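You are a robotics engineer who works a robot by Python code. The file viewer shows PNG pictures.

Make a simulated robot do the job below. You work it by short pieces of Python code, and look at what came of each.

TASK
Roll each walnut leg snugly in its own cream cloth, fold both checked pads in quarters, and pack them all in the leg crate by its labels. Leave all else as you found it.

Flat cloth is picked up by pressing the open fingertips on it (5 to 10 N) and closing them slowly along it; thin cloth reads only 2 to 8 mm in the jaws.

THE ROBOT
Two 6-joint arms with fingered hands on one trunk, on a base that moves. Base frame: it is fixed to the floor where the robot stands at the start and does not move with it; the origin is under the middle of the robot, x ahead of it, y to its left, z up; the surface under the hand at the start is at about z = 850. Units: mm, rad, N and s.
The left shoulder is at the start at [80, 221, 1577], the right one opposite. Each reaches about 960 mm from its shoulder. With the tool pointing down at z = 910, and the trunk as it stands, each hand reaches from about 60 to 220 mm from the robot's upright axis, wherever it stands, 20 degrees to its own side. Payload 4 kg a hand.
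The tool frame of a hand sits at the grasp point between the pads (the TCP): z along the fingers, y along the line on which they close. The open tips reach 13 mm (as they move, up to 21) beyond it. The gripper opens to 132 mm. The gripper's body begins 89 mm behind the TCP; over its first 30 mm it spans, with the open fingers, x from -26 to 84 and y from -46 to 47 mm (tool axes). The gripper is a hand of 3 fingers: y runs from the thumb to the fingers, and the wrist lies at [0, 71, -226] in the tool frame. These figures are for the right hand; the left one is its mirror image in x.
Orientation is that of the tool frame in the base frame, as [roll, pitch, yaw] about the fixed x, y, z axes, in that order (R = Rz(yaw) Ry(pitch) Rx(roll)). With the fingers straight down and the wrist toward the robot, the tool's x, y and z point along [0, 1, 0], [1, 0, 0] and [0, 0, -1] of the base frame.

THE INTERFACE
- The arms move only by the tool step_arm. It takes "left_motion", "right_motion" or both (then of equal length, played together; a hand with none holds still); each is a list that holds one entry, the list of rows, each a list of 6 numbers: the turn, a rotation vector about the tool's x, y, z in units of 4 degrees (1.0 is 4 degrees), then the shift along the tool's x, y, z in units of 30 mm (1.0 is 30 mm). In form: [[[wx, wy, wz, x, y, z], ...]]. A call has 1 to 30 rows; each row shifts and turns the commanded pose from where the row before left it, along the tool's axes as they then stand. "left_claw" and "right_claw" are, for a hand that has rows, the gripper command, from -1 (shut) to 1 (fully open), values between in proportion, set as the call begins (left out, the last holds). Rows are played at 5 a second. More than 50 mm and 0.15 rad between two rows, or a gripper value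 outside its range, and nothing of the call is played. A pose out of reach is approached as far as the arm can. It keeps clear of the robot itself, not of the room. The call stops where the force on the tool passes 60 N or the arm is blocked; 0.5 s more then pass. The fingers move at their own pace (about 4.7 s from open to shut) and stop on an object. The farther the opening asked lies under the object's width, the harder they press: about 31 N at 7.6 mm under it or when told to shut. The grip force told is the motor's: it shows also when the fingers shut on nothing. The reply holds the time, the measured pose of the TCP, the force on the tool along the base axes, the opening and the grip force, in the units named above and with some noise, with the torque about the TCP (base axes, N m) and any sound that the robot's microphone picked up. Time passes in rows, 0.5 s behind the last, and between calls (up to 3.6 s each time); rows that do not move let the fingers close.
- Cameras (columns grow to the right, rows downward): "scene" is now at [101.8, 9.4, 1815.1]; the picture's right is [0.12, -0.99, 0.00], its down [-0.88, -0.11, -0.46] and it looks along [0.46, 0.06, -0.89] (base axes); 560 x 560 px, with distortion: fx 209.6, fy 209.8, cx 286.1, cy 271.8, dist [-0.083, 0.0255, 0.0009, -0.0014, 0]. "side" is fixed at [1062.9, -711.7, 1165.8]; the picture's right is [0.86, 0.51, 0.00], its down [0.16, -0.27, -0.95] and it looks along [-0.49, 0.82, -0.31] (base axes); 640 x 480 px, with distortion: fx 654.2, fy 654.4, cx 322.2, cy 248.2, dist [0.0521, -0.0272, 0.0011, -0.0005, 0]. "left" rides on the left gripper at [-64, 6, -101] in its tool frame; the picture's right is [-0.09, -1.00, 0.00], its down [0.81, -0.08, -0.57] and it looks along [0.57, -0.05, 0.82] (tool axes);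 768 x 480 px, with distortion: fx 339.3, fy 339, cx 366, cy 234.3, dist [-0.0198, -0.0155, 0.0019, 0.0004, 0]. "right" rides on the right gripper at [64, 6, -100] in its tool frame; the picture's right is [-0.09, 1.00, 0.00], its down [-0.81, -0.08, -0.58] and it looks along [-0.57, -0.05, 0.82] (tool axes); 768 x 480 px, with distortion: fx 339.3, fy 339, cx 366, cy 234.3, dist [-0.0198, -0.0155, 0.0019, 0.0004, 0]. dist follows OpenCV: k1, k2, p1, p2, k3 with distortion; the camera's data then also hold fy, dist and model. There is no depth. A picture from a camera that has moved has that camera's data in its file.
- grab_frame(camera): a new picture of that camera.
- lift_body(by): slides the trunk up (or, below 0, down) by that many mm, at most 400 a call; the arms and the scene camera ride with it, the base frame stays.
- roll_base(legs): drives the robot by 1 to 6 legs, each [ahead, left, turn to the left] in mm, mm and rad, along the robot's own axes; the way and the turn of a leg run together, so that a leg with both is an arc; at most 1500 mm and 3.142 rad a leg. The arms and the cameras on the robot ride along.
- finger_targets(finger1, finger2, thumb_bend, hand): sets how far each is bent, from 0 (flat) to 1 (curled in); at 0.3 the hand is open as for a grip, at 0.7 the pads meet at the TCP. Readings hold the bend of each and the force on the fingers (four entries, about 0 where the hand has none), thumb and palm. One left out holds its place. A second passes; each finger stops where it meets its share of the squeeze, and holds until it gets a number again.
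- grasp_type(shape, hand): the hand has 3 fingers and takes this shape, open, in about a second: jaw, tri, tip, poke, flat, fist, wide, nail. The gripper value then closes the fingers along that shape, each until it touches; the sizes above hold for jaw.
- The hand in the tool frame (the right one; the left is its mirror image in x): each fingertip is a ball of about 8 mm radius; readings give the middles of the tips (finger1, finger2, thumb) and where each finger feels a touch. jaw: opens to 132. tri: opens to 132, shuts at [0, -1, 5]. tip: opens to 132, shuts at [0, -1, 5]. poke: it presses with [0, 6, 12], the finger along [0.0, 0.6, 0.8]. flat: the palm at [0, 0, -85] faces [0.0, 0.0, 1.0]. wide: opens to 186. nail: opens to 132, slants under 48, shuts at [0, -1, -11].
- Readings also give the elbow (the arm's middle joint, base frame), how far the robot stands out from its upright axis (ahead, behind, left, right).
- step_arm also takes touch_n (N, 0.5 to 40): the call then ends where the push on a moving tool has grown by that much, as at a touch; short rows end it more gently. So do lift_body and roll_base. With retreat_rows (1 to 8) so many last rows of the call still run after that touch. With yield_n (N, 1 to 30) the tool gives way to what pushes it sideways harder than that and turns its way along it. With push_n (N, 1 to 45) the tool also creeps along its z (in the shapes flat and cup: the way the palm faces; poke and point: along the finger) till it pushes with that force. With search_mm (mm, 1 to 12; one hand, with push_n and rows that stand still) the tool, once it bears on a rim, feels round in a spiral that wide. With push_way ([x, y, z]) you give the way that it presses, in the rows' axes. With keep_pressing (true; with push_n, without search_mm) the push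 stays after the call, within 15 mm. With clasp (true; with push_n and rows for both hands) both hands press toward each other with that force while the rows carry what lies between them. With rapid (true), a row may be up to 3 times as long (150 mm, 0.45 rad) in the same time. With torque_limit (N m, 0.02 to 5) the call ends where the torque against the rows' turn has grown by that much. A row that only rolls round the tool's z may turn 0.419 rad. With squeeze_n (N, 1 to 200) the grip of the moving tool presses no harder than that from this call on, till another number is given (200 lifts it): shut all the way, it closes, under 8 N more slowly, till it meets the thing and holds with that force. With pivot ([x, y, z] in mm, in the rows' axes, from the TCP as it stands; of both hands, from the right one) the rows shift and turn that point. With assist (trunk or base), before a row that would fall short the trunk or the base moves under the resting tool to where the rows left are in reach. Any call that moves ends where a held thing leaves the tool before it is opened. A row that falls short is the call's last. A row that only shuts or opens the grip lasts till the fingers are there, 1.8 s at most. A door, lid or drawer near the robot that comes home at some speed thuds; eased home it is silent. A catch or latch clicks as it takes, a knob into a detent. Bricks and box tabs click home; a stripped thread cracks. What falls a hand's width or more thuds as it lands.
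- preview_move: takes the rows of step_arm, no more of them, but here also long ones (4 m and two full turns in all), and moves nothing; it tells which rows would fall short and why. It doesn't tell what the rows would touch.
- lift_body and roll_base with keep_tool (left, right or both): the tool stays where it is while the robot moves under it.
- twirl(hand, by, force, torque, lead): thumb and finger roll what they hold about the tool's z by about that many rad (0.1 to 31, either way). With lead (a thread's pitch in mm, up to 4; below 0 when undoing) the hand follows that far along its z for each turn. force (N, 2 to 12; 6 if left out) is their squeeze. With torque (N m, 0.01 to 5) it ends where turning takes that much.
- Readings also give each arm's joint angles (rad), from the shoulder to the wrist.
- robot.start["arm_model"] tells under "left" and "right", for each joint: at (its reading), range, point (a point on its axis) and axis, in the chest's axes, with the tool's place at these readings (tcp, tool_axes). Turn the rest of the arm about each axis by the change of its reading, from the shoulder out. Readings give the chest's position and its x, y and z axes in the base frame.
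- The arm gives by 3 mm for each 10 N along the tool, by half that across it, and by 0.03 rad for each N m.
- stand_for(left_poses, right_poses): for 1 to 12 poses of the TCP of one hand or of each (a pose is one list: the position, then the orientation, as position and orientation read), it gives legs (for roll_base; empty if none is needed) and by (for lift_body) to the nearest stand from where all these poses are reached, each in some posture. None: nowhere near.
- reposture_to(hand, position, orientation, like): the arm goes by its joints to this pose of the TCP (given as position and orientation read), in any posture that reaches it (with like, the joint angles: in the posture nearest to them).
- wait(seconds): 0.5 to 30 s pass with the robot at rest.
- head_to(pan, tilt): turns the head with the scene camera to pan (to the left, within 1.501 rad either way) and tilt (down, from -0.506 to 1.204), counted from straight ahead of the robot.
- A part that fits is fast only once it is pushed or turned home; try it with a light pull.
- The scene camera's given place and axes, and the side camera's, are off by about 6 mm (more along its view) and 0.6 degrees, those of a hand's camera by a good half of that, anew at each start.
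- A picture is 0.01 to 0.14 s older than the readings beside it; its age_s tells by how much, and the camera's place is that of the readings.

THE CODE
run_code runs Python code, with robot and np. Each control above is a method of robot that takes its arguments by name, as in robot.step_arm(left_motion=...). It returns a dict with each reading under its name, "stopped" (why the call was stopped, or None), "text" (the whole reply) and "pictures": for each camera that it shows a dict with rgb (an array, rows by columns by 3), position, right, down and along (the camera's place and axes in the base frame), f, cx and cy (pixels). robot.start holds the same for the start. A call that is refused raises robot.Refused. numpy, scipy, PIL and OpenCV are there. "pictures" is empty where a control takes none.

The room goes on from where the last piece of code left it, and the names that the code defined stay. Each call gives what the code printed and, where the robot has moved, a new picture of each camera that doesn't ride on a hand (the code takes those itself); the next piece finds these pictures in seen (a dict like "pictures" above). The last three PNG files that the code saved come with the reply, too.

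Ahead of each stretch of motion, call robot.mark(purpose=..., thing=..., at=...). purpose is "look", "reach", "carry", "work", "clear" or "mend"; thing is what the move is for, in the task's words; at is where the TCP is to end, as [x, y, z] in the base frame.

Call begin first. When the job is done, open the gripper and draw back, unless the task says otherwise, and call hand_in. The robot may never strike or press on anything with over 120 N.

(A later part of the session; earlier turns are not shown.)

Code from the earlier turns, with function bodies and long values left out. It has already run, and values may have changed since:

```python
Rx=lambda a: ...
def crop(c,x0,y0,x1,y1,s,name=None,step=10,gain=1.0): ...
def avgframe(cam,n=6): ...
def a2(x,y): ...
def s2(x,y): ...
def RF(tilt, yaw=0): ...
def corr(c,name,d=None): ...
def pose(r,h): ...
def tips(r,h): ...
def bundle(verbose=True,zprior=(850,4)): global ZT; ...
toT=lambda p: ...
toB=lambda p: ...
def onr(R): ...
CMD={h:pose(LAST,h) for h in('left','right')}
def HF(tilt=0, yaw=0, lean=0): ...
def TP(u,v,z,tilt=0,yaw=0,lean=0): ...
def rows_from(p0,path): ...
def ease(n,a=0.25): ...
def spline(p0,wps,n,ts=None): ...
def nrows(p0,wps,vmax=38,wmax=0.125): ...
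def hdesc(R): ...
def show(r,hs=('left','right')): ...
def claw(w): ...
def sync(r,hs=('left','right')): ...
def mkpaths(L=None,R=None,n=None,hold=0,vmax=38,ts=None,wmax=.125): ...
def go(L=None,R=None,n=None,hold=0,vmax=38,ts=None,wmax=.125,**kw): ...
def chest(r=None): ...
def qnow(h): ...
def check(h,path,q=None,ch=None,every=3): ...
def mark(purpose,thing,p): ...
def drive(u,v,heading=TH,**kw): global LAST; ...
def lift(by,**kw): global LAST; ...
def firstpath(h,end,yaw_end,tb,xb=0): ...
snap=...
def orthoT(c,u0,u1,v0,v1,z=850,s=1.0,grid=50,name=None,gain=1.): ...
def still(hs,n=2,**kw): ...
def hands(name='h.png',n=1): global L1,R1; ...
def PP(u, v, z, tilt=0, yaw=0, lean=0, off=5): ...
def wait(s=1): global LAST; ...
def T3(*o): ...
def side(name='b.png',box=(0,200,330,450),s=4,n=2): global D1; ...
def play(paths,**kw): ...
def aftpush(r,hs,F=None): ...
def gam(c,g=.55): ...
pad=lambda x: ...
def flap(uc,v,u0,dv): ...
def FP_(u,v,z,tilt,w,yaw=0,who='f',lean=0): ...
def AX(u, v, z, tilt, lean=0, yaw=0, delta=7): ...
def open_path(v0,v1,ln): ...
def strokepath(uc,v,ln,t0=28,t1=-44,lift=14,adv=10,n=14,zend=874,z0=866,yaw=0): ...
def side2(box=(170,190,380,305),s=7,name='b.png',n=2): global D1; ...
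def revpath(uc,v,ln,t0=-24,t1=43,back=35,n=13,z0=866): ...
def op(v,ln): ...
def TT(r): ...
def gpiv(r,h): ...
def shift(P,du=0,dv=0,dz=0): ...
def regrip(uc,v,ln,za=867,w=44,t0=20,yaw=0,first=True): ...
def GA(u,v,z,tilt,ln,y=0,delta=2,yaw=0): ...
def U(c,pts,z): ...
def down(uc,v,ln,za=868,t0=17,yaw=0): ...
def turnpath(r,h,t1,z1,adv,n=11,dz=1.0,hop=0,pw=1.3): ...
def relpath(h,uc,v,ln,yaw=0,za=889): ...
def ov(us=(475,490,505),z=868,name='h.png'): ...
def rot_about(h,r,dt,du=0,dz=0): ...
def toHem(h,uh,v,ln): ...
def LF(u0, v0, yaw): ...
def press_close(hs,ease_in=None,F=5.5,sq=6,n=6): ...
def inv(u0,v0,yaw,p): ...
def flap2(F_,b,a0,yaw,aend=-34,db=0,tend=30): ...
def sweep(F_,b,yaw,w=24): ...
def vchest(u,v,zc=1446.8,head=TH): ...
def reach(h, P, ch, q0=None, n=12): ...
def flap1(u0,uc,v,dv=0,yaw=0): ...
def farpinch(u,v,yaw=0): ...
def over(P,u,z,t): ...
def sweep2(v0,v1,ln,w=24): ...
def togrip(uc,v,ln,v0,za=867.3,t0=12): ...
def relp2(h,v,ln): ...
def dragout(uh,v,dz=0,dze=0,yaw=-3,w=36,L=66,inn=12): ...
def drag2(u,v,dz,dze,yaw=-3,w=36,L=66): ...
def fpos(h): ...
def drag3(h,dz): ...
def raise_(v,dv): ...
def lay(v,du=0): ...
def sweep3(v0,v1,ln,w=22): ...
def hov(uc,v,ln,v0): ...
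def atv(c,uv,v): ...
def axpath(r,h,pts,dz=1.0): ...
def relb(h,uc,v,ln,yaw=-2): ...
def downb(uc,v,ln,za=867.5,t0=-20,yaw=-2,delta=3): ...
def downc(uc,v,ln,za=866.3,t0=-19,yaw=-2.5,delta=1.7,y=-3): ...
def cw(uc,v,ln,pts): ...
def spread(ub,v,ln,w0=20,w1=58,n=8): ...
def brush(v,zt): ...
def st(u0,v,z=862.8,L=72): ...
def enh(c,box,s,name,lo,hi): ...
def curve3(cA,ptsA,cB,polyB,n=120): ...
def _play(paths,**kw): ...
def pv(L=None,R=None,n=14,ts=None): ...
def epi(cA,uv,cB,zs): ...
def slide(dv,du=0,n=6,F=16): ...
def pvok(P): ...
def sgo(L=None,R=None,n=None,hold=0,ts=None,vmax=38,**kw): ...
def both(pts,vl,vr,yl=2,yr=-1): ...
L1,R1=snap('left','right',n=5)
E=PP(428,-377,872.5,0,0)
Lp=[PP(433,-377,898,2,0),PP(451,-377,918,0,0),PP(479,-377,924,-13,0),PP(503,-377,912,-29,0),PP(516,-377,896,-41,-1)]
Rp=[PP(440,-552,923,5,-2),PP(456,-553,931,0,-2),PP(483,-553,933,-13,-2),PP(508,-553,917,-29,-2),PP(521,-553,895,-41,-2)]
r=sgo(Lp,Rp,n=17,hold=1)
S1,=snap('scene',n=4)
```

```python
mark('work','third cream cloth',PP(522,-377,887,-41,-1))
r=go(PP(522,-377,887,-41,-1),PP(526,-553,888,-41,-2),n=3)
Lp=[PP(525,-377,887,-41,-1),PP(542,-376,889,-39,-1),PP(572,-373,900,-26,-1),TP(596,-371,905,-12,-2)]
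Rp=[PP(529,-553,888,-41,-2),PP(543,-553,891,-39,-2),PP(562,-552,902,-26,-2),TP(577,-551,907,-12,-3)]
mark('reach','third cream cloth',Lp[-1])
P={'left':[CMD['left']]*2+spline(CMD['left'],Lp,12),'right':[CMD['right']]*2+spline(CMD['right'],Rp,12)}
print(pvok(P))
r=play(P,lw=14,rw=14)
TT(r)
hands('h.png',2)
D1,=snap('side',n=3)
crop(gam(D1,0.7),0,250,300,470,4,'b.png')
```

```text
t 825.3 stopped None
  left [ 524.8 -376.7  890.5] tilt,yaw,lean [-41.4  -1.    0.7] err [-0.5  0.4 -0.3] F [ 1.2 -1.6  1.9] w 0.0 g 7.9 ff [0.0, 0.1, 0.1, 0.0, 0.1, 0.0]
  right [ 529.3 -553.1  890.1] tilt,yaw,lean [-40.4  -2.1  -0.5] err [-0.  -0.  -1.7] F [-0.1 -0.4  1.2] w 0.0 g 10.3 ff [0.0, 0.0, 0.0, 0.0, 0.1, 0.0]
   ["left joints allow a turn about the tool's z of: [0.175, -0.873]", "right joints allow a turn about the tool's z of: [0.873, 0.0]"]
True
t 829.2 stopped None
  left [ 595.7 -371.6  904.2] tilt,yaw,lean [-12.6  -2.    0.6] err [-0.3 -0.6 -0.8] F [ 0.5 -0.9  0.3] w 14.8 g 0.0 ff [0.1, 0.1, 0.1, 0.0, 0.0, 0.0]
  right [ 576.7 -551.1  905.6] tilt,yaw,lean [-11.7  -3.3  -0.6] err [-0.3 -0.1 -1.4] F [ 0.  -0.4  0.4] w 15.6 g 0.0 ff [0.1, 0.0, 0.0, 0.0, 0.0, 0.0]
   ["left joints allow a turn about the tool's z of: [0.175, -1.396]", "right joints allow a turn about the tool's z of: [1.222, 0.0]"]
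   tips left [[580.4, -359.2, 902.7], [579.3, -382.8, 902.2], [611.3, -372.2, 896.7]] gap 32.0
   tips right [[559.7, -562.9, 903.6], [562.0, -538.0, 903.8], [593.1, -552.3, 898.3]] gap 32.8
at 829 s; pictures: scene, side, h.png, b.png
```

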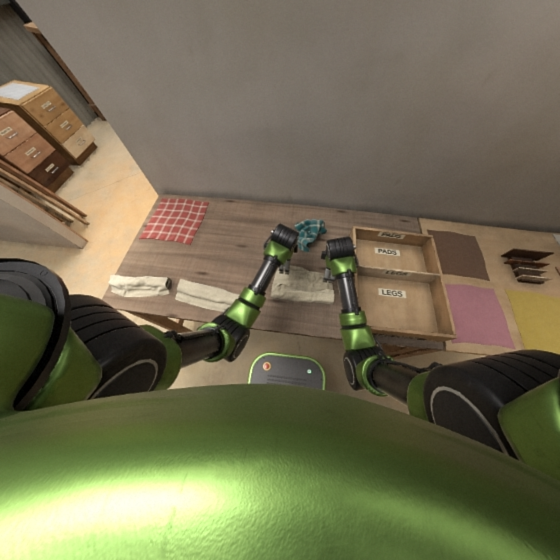

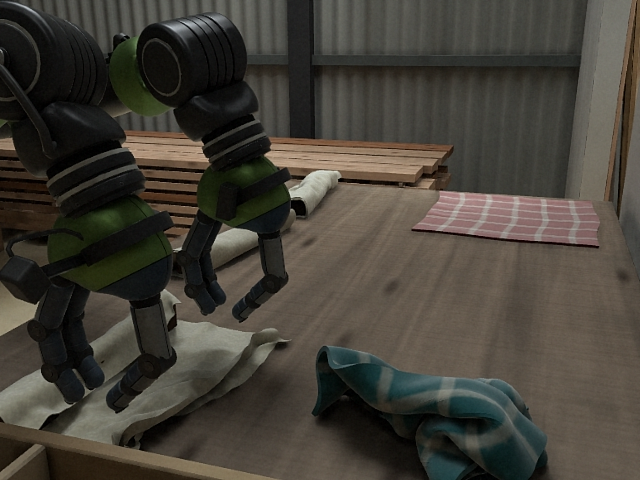

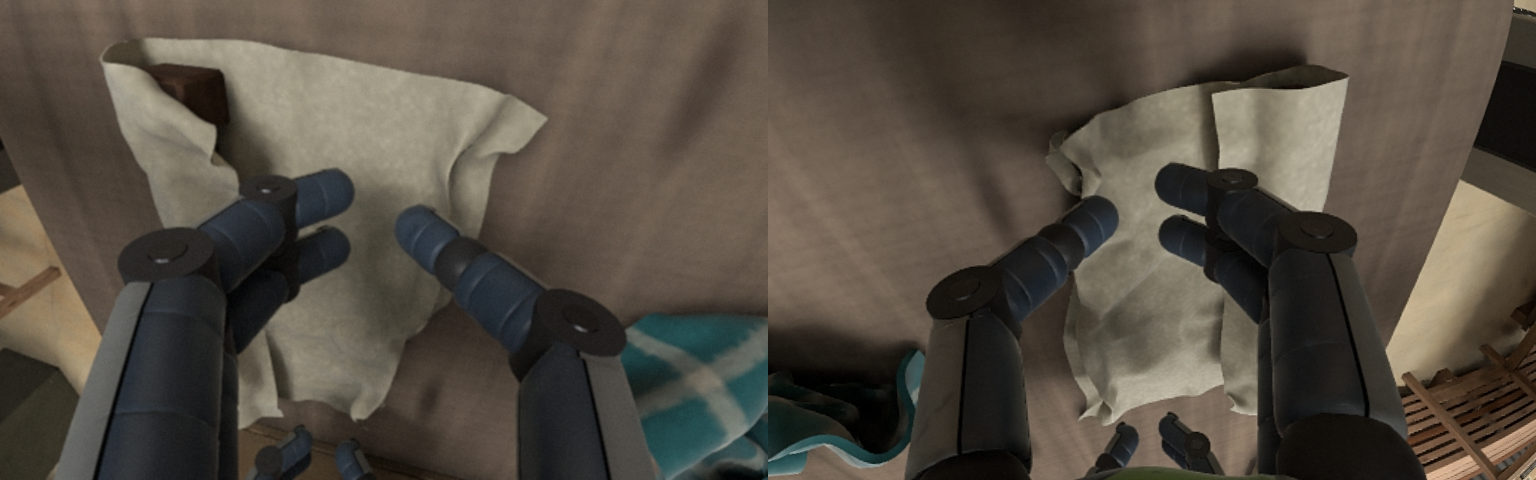

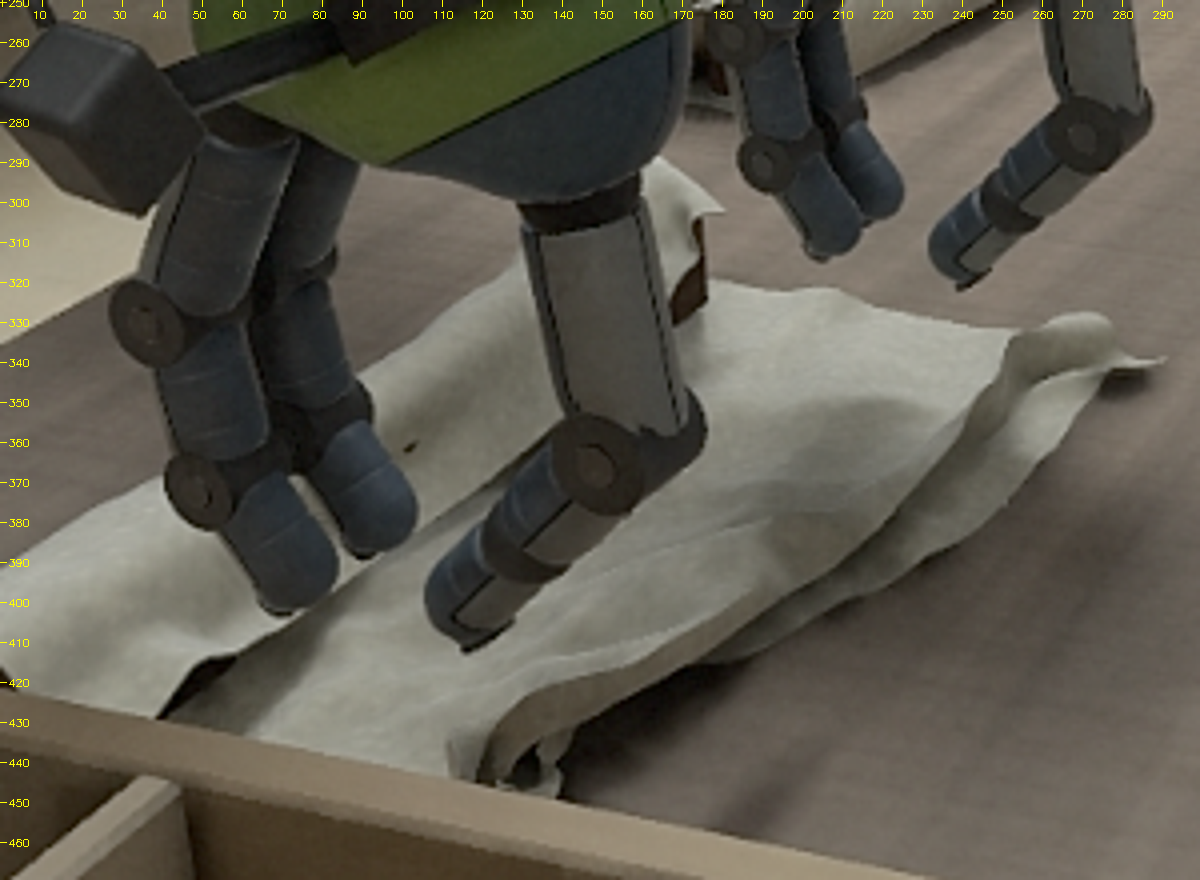

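```python
orthoT(gam(R1,0.7),460,660,-620,-440,857,4.5,10,'b.png')
orthoT(gam(L1,0.7),460,680,-490,-310,857,4.5,10,'c.png')
print('L ridge',T3((L1,(452,165)),(D1,(252,336))),'corner',T3((L1,(547,118)),(D1,(291,340))))
print('side',U(D1,[(275,343),(262,365),(250,378),(225,394)],853))
```

```text
L ridge (array([ 618.8, -360. ,  864.1]), array([2.1, 2.1])) corner (array([ 652.4, -338.5,  854.5]), array([1., 1.]))
side [[636.9, -347.9, 853.0], [642.5, -396.0, 853.0], [641.7, -422.7, 853.0], [631.8, -455.6, 853.0]]
at 829 s; pictures: b.png, c.png
```

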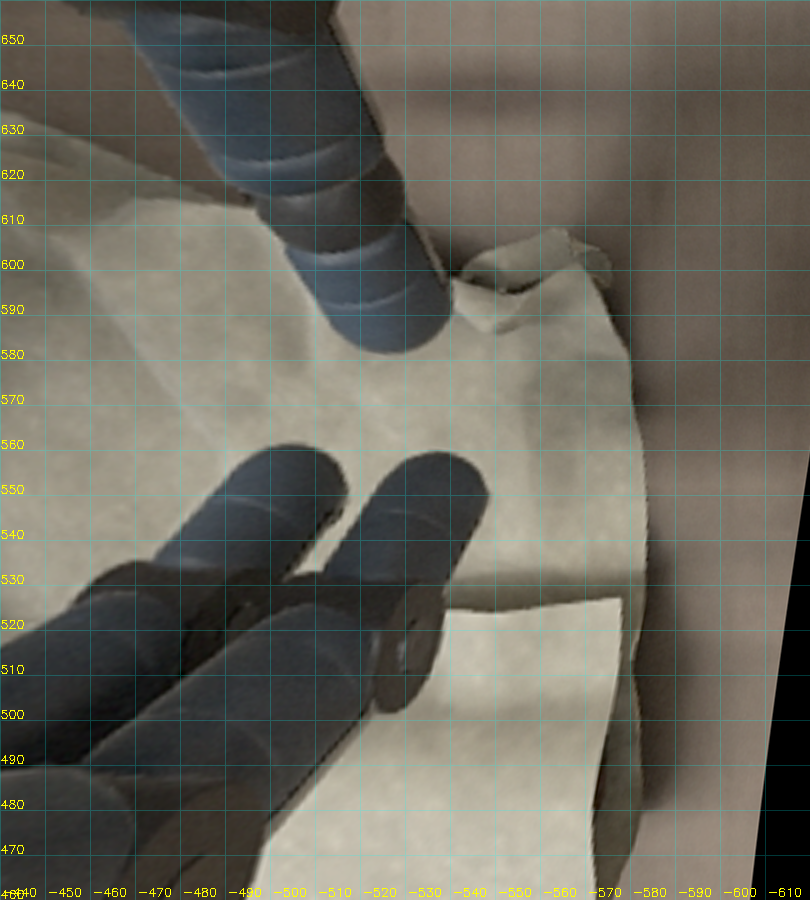

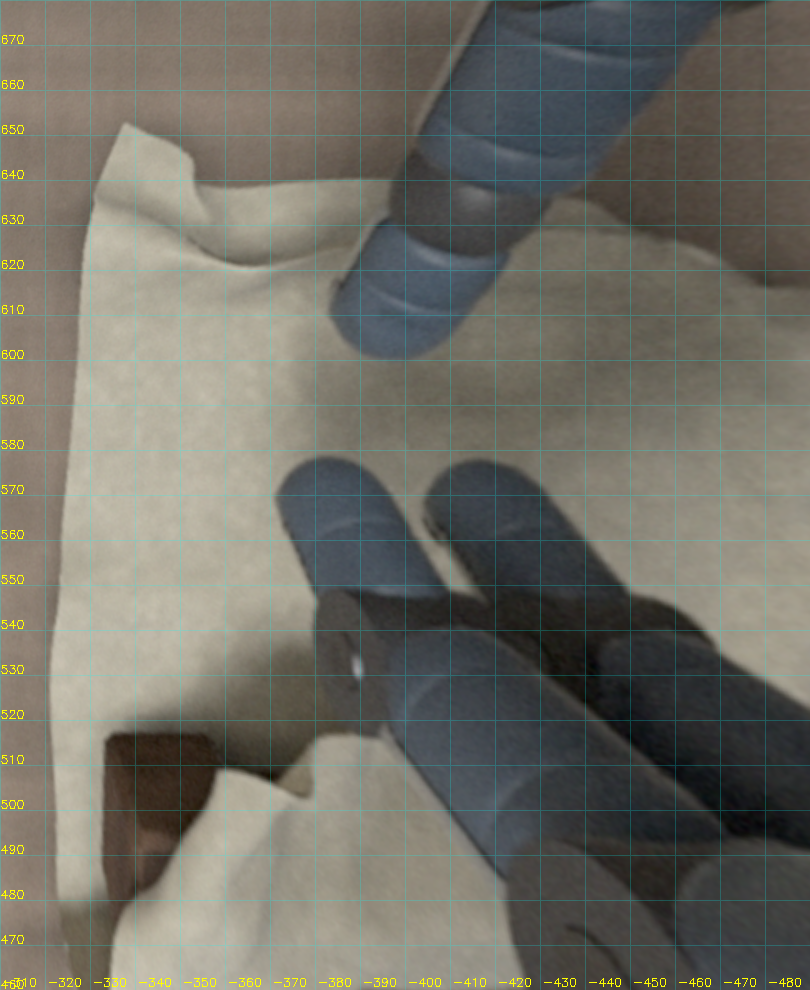

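```python
FL=TP(619,-366,866,0,-3); FR=TP(592,-548,866.3,0,-5)
Lp=[TP(613,-368,892,-4,-3),shift(FL,0,0,10),FL]
Rp=[TP(588,-549,893,-4,-4),shift(FR,0,0,11),FR]
mark('reach','third cream cloth',FL)
r=sgo(Lp,Rp,n=7,lw=21,rw=22)
TT(r)
mark('work','third cream cloth',FL)
r=press_close(['left','right'],{'left':(0,-2),'right':(0,2)},F=5,sq=7,n=5)
hands('h.png',2)
```

```text
t 831.0 stopped None
  left [ 618.6 -365.8  865.1] tilt,yaw,lean [-0.5 -3.   0.4] err [-0.4  0.2 -0.9] F [ 0.3 -0.5  0. ] w 20.8 g 0.1 ff [0.0, 0.0, 0.1, 0.0, 0.1, 0.0]
  right [ 592.1 -548.2  865.3] tilt,yaw,lean [ 0.4 -5.1 -0.5] err [ 0.1 -0.2 -1. ] F [ 0.8 -0.4  1.3] w 22.9 g 0.1 ff [0.0, 0.0, 0.0, 0.0, 0.0, 0.0]
   ["left joints allow a turn about the tool's z of: [0.175, -1.745]", "right joints allow a turn about the tool's z of: [1.571, -0.175]"]
   tips left [[600.3, -352.4, 860.0], [600.2, -377.0, 860.2], [637.3, -366.6, 861.3]] gap 37.1
   tips right [[572.8, -557.8, 860.1], [574.9, -534.0, 860.6], [612.4, -549.9, 860.9]] gap 38.7
t 832.3 stopped None
  left [ 618.6 -365.7  864.6] tilt,yaw,lean [-0.4 -3.1  0.3] err [-0.4  0.3 -1.4] F [-1.3  0.9  6.2] w 21.3 g 0.1 ff [0.0, 0.0, 0.0, 0.0, 2.7, 0.0]
  right [ 591.8 -548.2  864.8] tilt,yaw,lean [ 0.4 -5.  -0.5] err [-0.2 -0.2 -1.5] F [ 0.  -0.8  5.1] w 23.1 g 0.0 ff [0.1, 0.1, 0.0, 0.0, 0.0, 0.0]
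   ['left_mean force: [-0.45, 0.22, 4.39]', 'left_touch: [-, -, [2.5, -20.7, 13.6]]', 'right_mean force: [0.28, -0.28, 3.5]', "left joints allow a turn about the tool's z of: [0.175, -1.745]", "right joints allow a turn about the tool's z of: [1.571, -0.175]"]
t 835.2 stopped None
  left [ 619.  -367.6  866. ] tilt,yaw,lean [-0.3 -3.   0.5] err [0.4 0.1 2.9] F [-0.3  1.5  5.6] w 0.0 g 7.0 ff [0.1, 0.0, 0.0, 0.0, 3.7, 0.0]
  right [ 592.2 -546.9  866.3] tilt,yaw,lean [ 0.6 -5.1 -0.6] err [ 0.4 -0.7  3. ] F [ 0.9 -2.4  4.6] w 0.0 g 6.7 ff [0.0, 0.0, 0.1, 0.1, 2.2, 0.0]
   ['left_touch: [-, -, [2.2, -6.4, 14.4]]', 'right_touch: [-, -, [-3.6, -7.0, 15.5]]', "left joints allow a turn about the tool's z of: [0.175, -1.745]", "right joints allow a turn about the tool's z of: [1.571, -0.175]"]
   tips left [[614.1, -355.3, 860.4], [614.3, -378.7, 860.2], [626.4, -367.8, 861.4]] gap 12.2
   tips right [[586.4, -558.3, 859.3], [586.9, -534.7, 859.4], [598.4, -547.4, 860.2]] gap 11.8
at 835 s; pictures: scene, side, h.png
```

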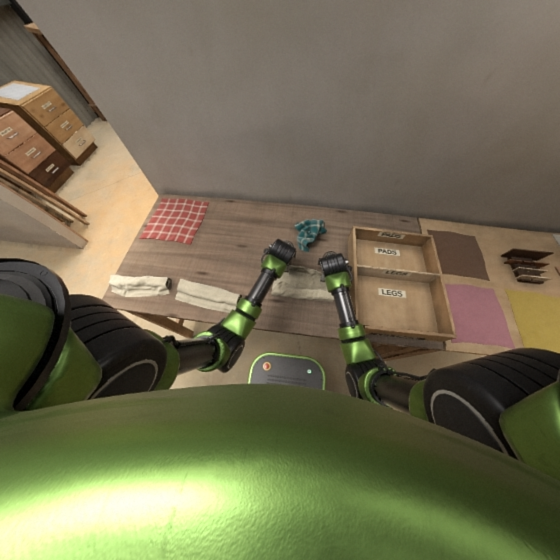

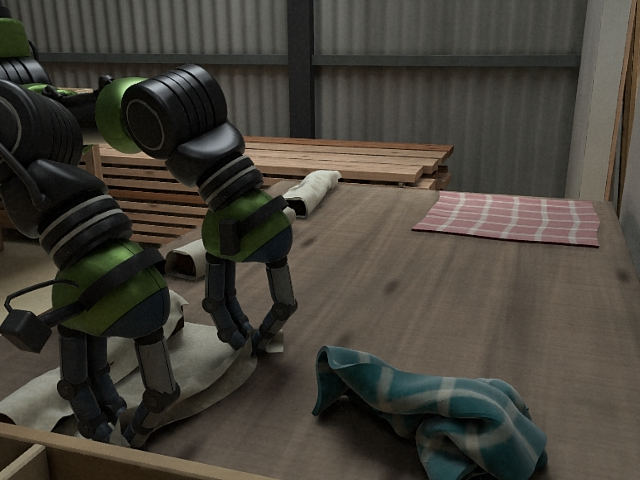

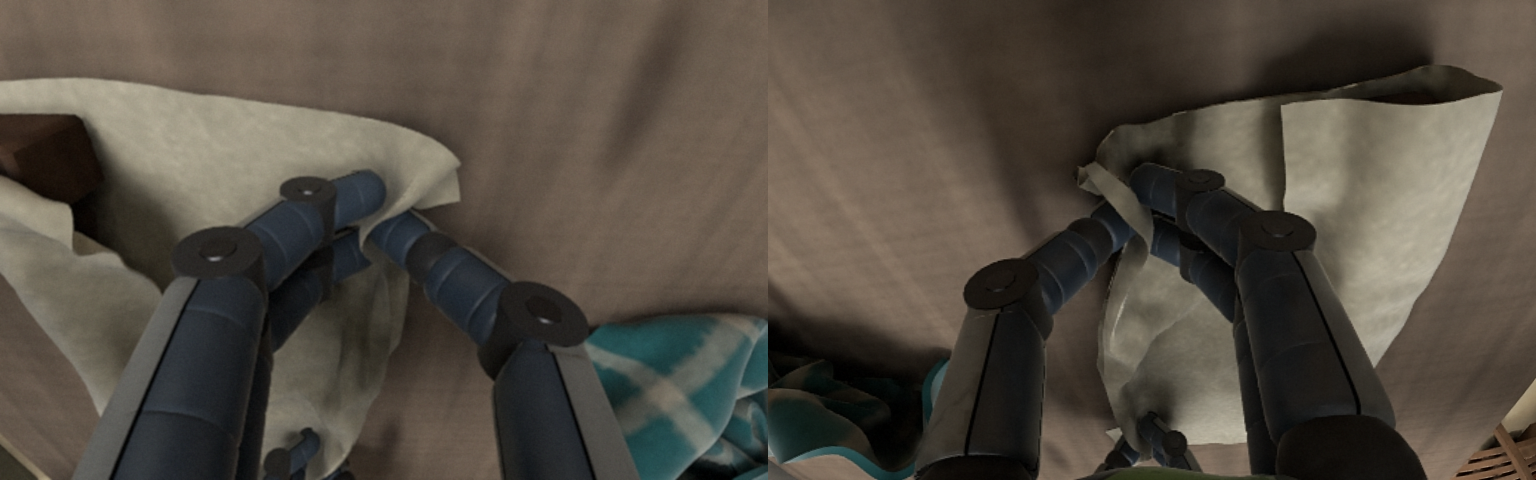

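```python
print('L far bottom',U(L1,[(80,117),(103,185)],852),'R near',U(R1,[(1503-768,90)],886))
Lp=[PP(615,-367,871,0,-3),PP(599,-366,894,1,-3),PP(566,-365,925,4,-2),PP(531,-364,938,10,-1),PP(501,-363,934,18,-1),PP(481,-363,916,26,0),PP(472,-363,898,32,0)]
Rp=[PP(590,-547,870,0,-5),PP(578,-548,888,1,-4),PP(553,-548,912,4,-3),PP(527,-549,922,10,-2),PP(503,-549,920,18,-2),PP(488,-549,909,26,-2),PP(481,-549,899,32,-2)]
mark('work','third cream cloth',Lp[-1])
r=sgo(Lp,Rp,n=19,hold=1)
TT(r)
hands('h.png',2)
D1,=snap('side',n=3)
crop(gam(D1,0.7),0,240,240,450,4.5,'b.png')
```

```text
L far bottom [[521.8, -335.8, 852.0], [520.4, -360.8, 852.0]] R near [[490.4, -581.9, 886.0]]
t 840.0 stopped None
  left [ 468.9 -363.5  903. ] tilt,yaw,lean [31.6  0.2  0.3] err [-0.4 -0.5  0.8] F [-0.7 -0.2 -1.1] w 0.0 g 7.1 ff [0.0, 0.1, 0.0, 0.1, 0.1, 0.1]
  right [ 477.5 -547.9  902.5] tilt,yaw,lean [32.5 -2.  -0.2] err [-0.9  1.  -0.7] F [ 0.7 -1.5  1.7] w 0.0 g 6.1 ff [0.0, 0.0, 0.0, 0.0, 0.0, 0.0]
   ["left joints allow a turn about the tool's z of: [0.524, -1.745]", "right joints allow a turn about the tool's z of: [2.269, -0.349]"]
   tips left [[468.1, -351.2, 894.5], [468.4, -374.9, 895.9], [477.6, -363.3, 903.0]] gap 12.1
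   tips right [[474.8, -559.1, 893.0], [476.0, -536.0, 893.3], [485.9, -548.1, 900.6]] gap 12.8
at 840 s; pictures: scene, side, h.png, b.png
```

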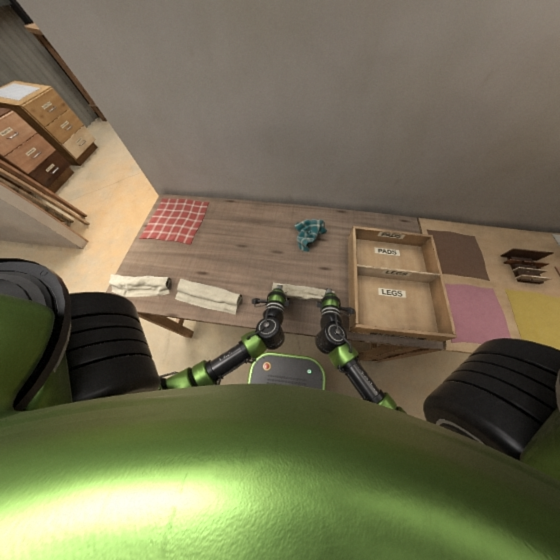

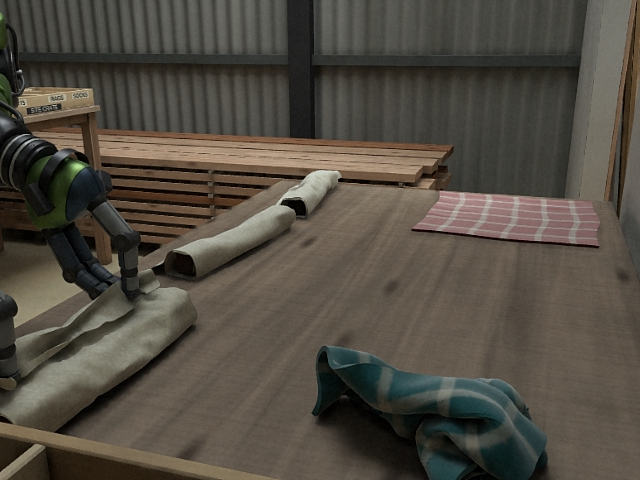

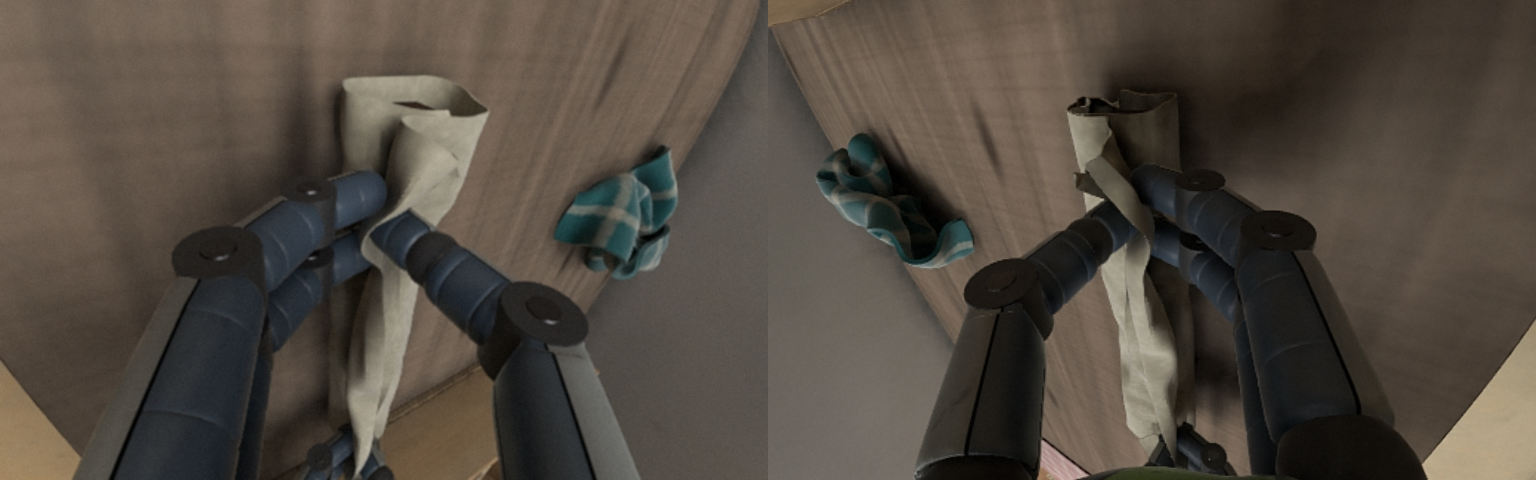

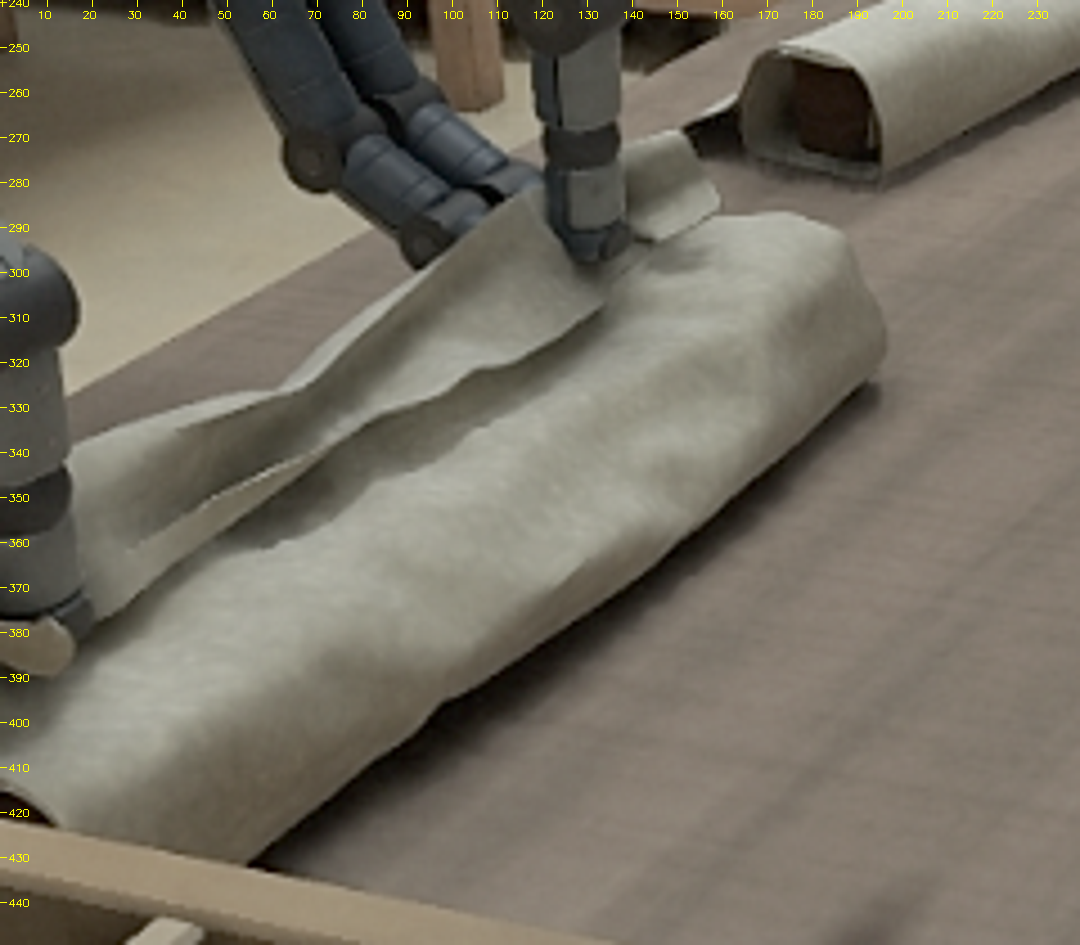

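```python
crop(gam(L1,0.65),320,60,520,240,5,'a.png')
crop(gam(R1,0.6),270,80,430,240,6,'b.png')
S1,=snap('scene',n=4)
orthoT(S1,420,600,-640,-300,875,3.4,20,'c.png')
print('far bottom',U(D1,[(194,325),(150,359),(97,396),(55,431)],852))
print([atv(L1,p,-325).round().tolist() for p in [(343,82),(360,76),(430,76),(465,88),(489,109),(450,116),(400,105)]])
print([atv(R1,p,-581).round().tolist() for p in [(299,110),(312,98),(345,105),(355,90),(409,94),(385,113)]])
```

```text
far bottom [[532.3, -330.3, 852.0], [529.2, -414.8, 852.0], [522.0, -489.8, 852.0], [522.8, -545.9, 852.0]]
[[481.0, -325.0, 856.0], [496.0, -325.0, 844.0], [536.0, -325.0, 845.0], [534.0, -325.0, 870.0], [515.0, -325.0, 901.0], [492.0, -325.0, 905.0], [483.0, -325.0, 891.0]]
[[524.0, -581.0, 881.0], [534.0, -581.0, 860.0], [506.0, -581.0, 871.0], [519.0, -581.0, 844.0], [485.0, -581.0, 851.0], [481.0, -581.0, 880.0]]
at 840 s; pictures: a.png, b.png, c.png
```

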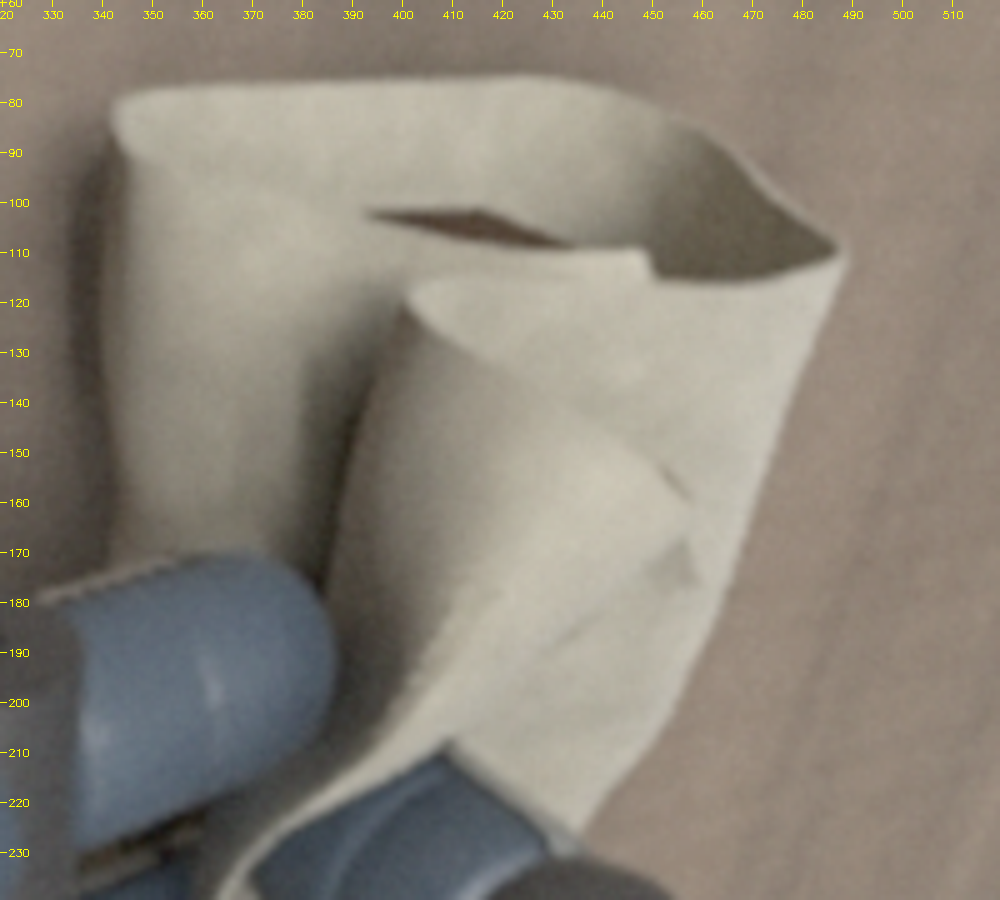

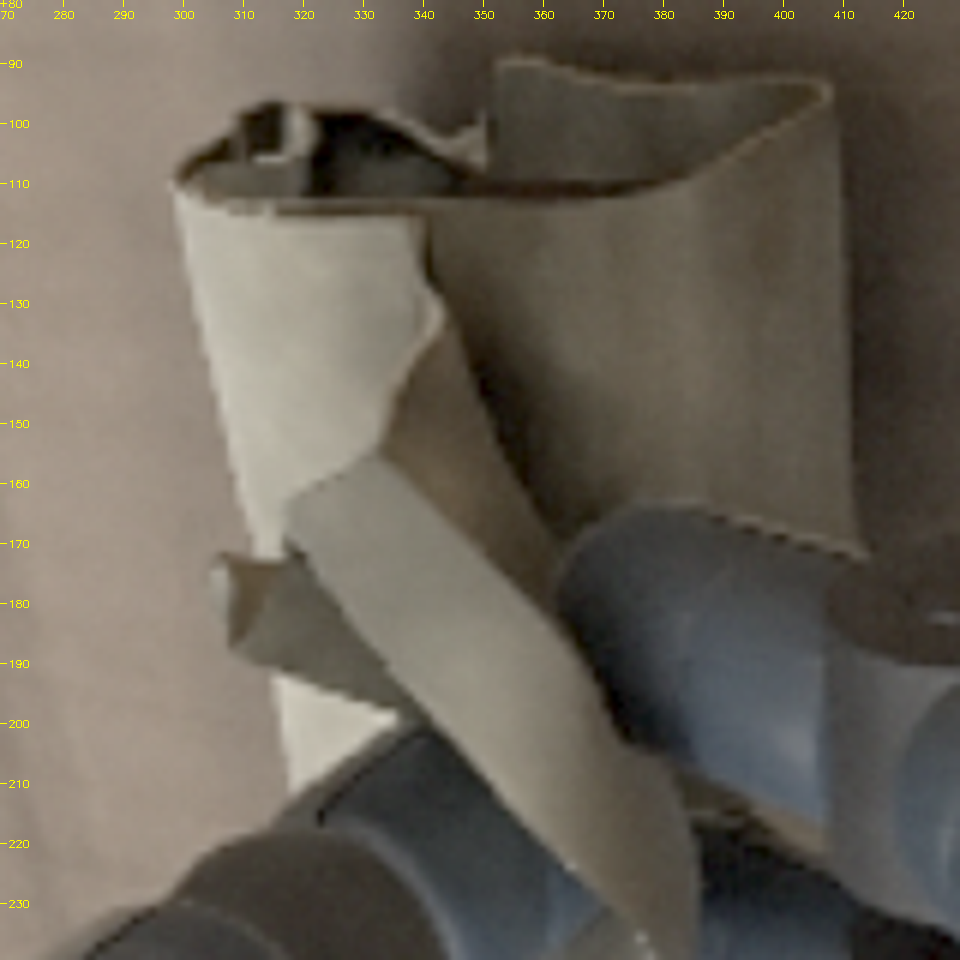

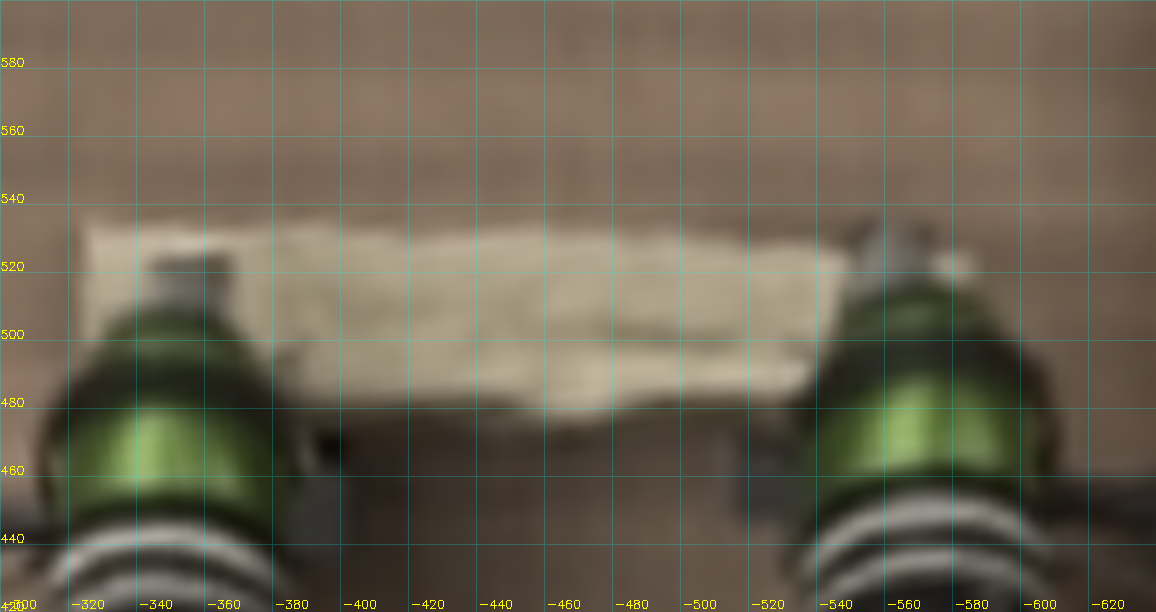

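```python
Lp=[PP(463,-363,890,33,0),PP(460,-363,878,33,0)]
Rp=[PP(475,-549,894,33,-2),PP(470,-549,886,33,-2)]
mark('work','third cream cloth',Lp[-1])
r=sgo(Lp,Rp,n=5)
Lq=[PP(455,-363,882,31,0),PP(440,-364,905,22,0),PP(436,-366,925,12,0)]
Rq=[PP(465,-549,890,31,-2),PP(448,-549,910,22,-2),PP(440,-549,928,12,-2)]
mark('clear','third cream cloth',Lq[-1])
P={'left':[CMD['left']]*3+spline(CMD['left'],Lq,8),'right':[CMD['right']]*3+spline(CMD['right'],Rq,8)}
print(pvok(P))
r=play(P,lw=20,rw=20)
TT(r)
hands('h.png',2)
D1,=snap('side',n=3)
crop(gam(D1,0.7),0,240,240,450,4.5,'b.png')
```

```text
t 842.5 stopped None
  left [ 456.8 -362.7  882.8] tilt,yaw,lean [32.5  0.2  0.5] err [-0.5  0.3  0.6] F [-0.5  0.3 -1.1] w 0.0 g 7.0 ff [0.1, 0.1, 0.0, 0.0, 0.0, 0.0]
  right [ 466.8 -547.3  892.9] tilt,yaw,lean [33.8 -2.1 -0.4] err [-0.5  1.6  2.7] F [-0.2 -2.4 11.4] w 0.0 g 6.9 ff [0.0, 0.1, 0.0, 0.0, 0.0, 0.0]
   ["left joints allow a turn about the tool's z of: [0.524, -2.094]", "right joints allow a turn about the tool's z of: [5.411, -0.349]"]
True
t 847.2 stopped None
  left [ 435.8 -366.8  930.5] tilt,yaw,lean [11.5  0.1  0.3] err [ 0.8 -0.8  0.6] F [-0.1 -0.1 -0.6] w 20.0 g 0.1 ff [0.0, 0.0, 0.0, 0.0, 0.1, 0.1]
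  right [ 438.6 -546.9  931.5] tilt,yaw,lean [12.4 -2.1 -0.4] err [-0.4  2.  -1.4] F [ 0.5 -1.1  1.3] w 20.0 g 0.0 ff [0.1, 0.0, 0.1, 0.0, 0.1, 0.0]
   ["left joints allow a turn about the tool's z of: [0.349, -1.222]", "right joints allow a turn about the tool's z of: [1.396, -0.349]"]
   tips left [[419.9, -355.1, 920.2], [419.4, -379.1, 922.2], [455.6, -367.0, 930.3]] gap 37.0
   tips right [[420.8, -557.8, 922.1], [422.7, -533.9, 922.2], [457.9, -547.5, 932.2]] gap 37.5
at 847 s; pictures: scene, side, h.png, b.png
```

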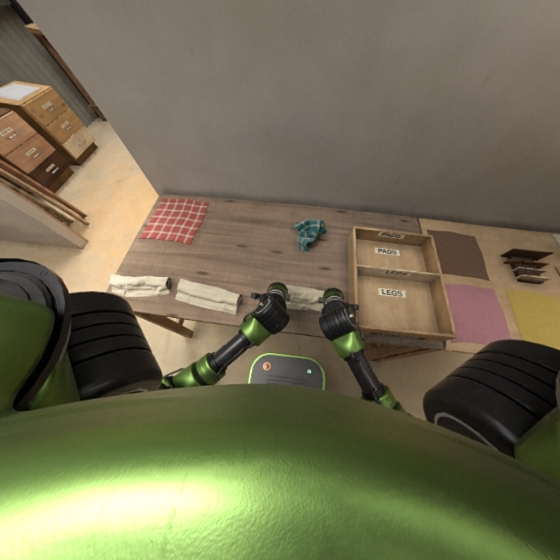

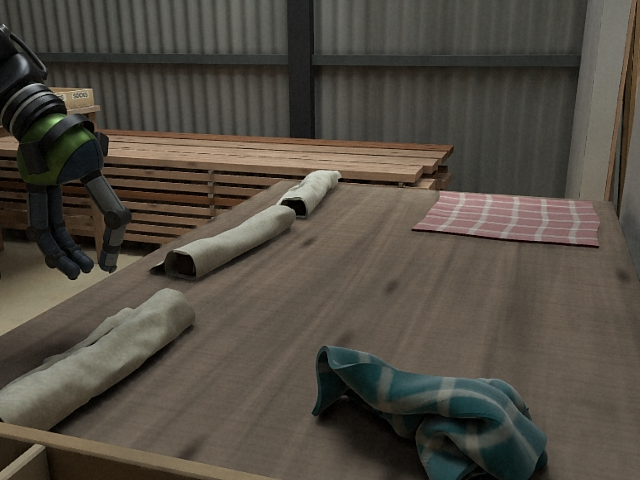

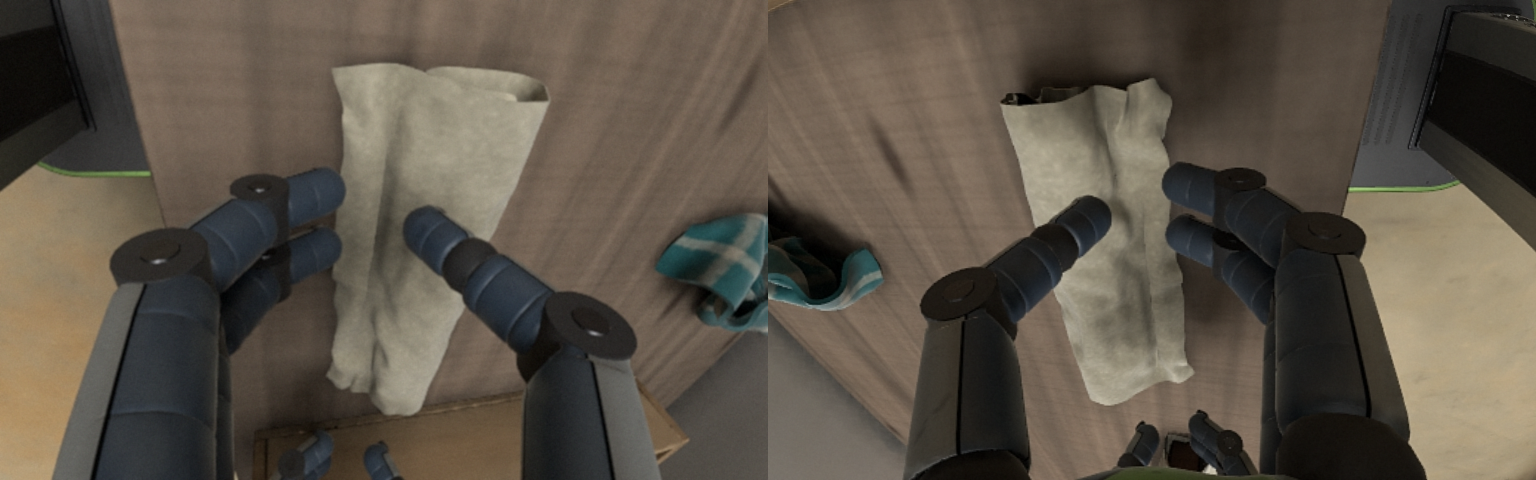

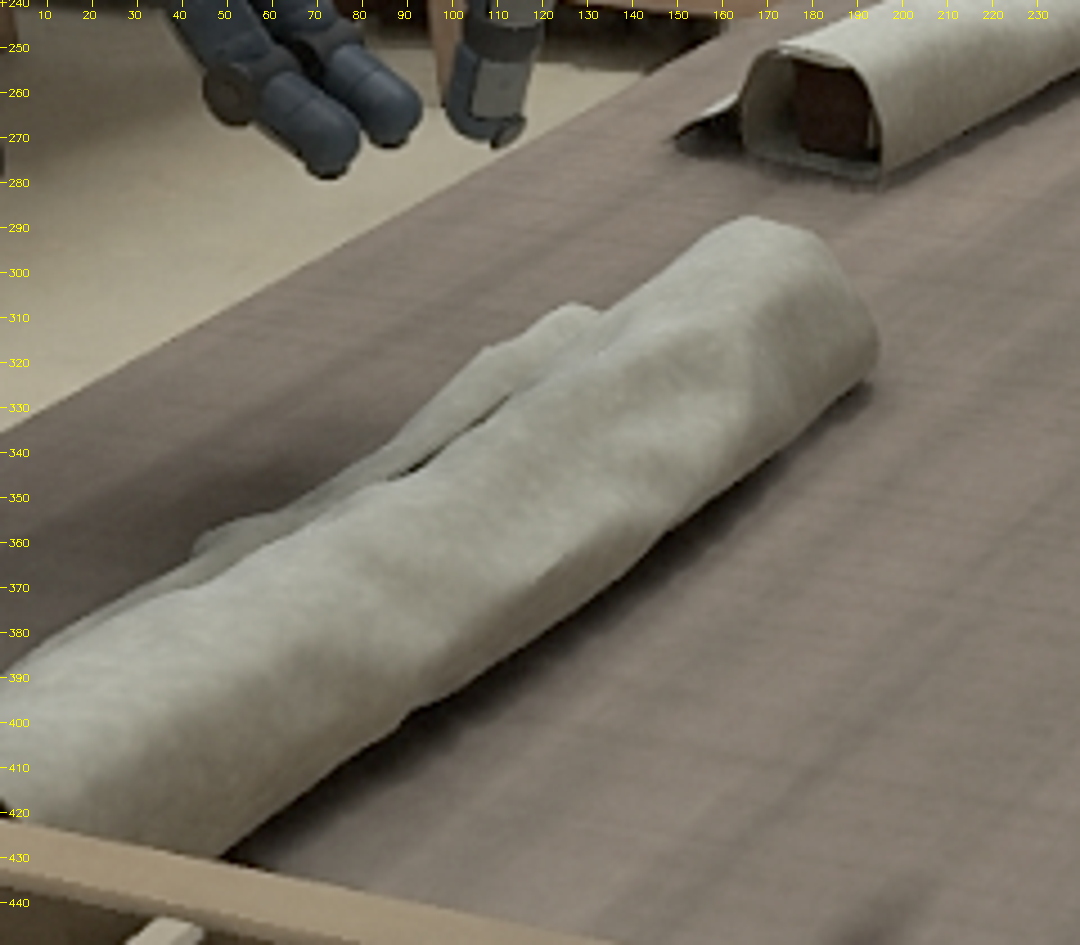

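```python
S1,D1,L1,R1=snap('scene','side','left','right',n=4)
orthoT(S1,380,1020,-680,-40,865,1.9,50,'a.png')
crop(gam(D1,0.7),295,325,565,480,4.5,'b.png')
print('hem',T3((L1,(333,69)),(R1,(1193-768,372))),T3((L1,(327,377)),(R1,(1171-768,100))))
print('far',U(L1,[(548,100),(500,222),(430,390)],880),U(R1,[(1000-768,104),(1050-768,275)],880))
```

```text
hem (array([ 430.8, -328.7,  851.4]), array([0.1, 0.1])) (array([ 435.1, -570.9,  854.4]), array([0.5, 0.5]))
far [[528.1, -330.3, 880.0], [526.7, -398.3, 880.0], [521.0, -569.4, 880.0]] [[517.0, -581.9, 880.0], [522.6, -467.0, 880.0]]
at 847 s; pictures: a.png, b.png
```

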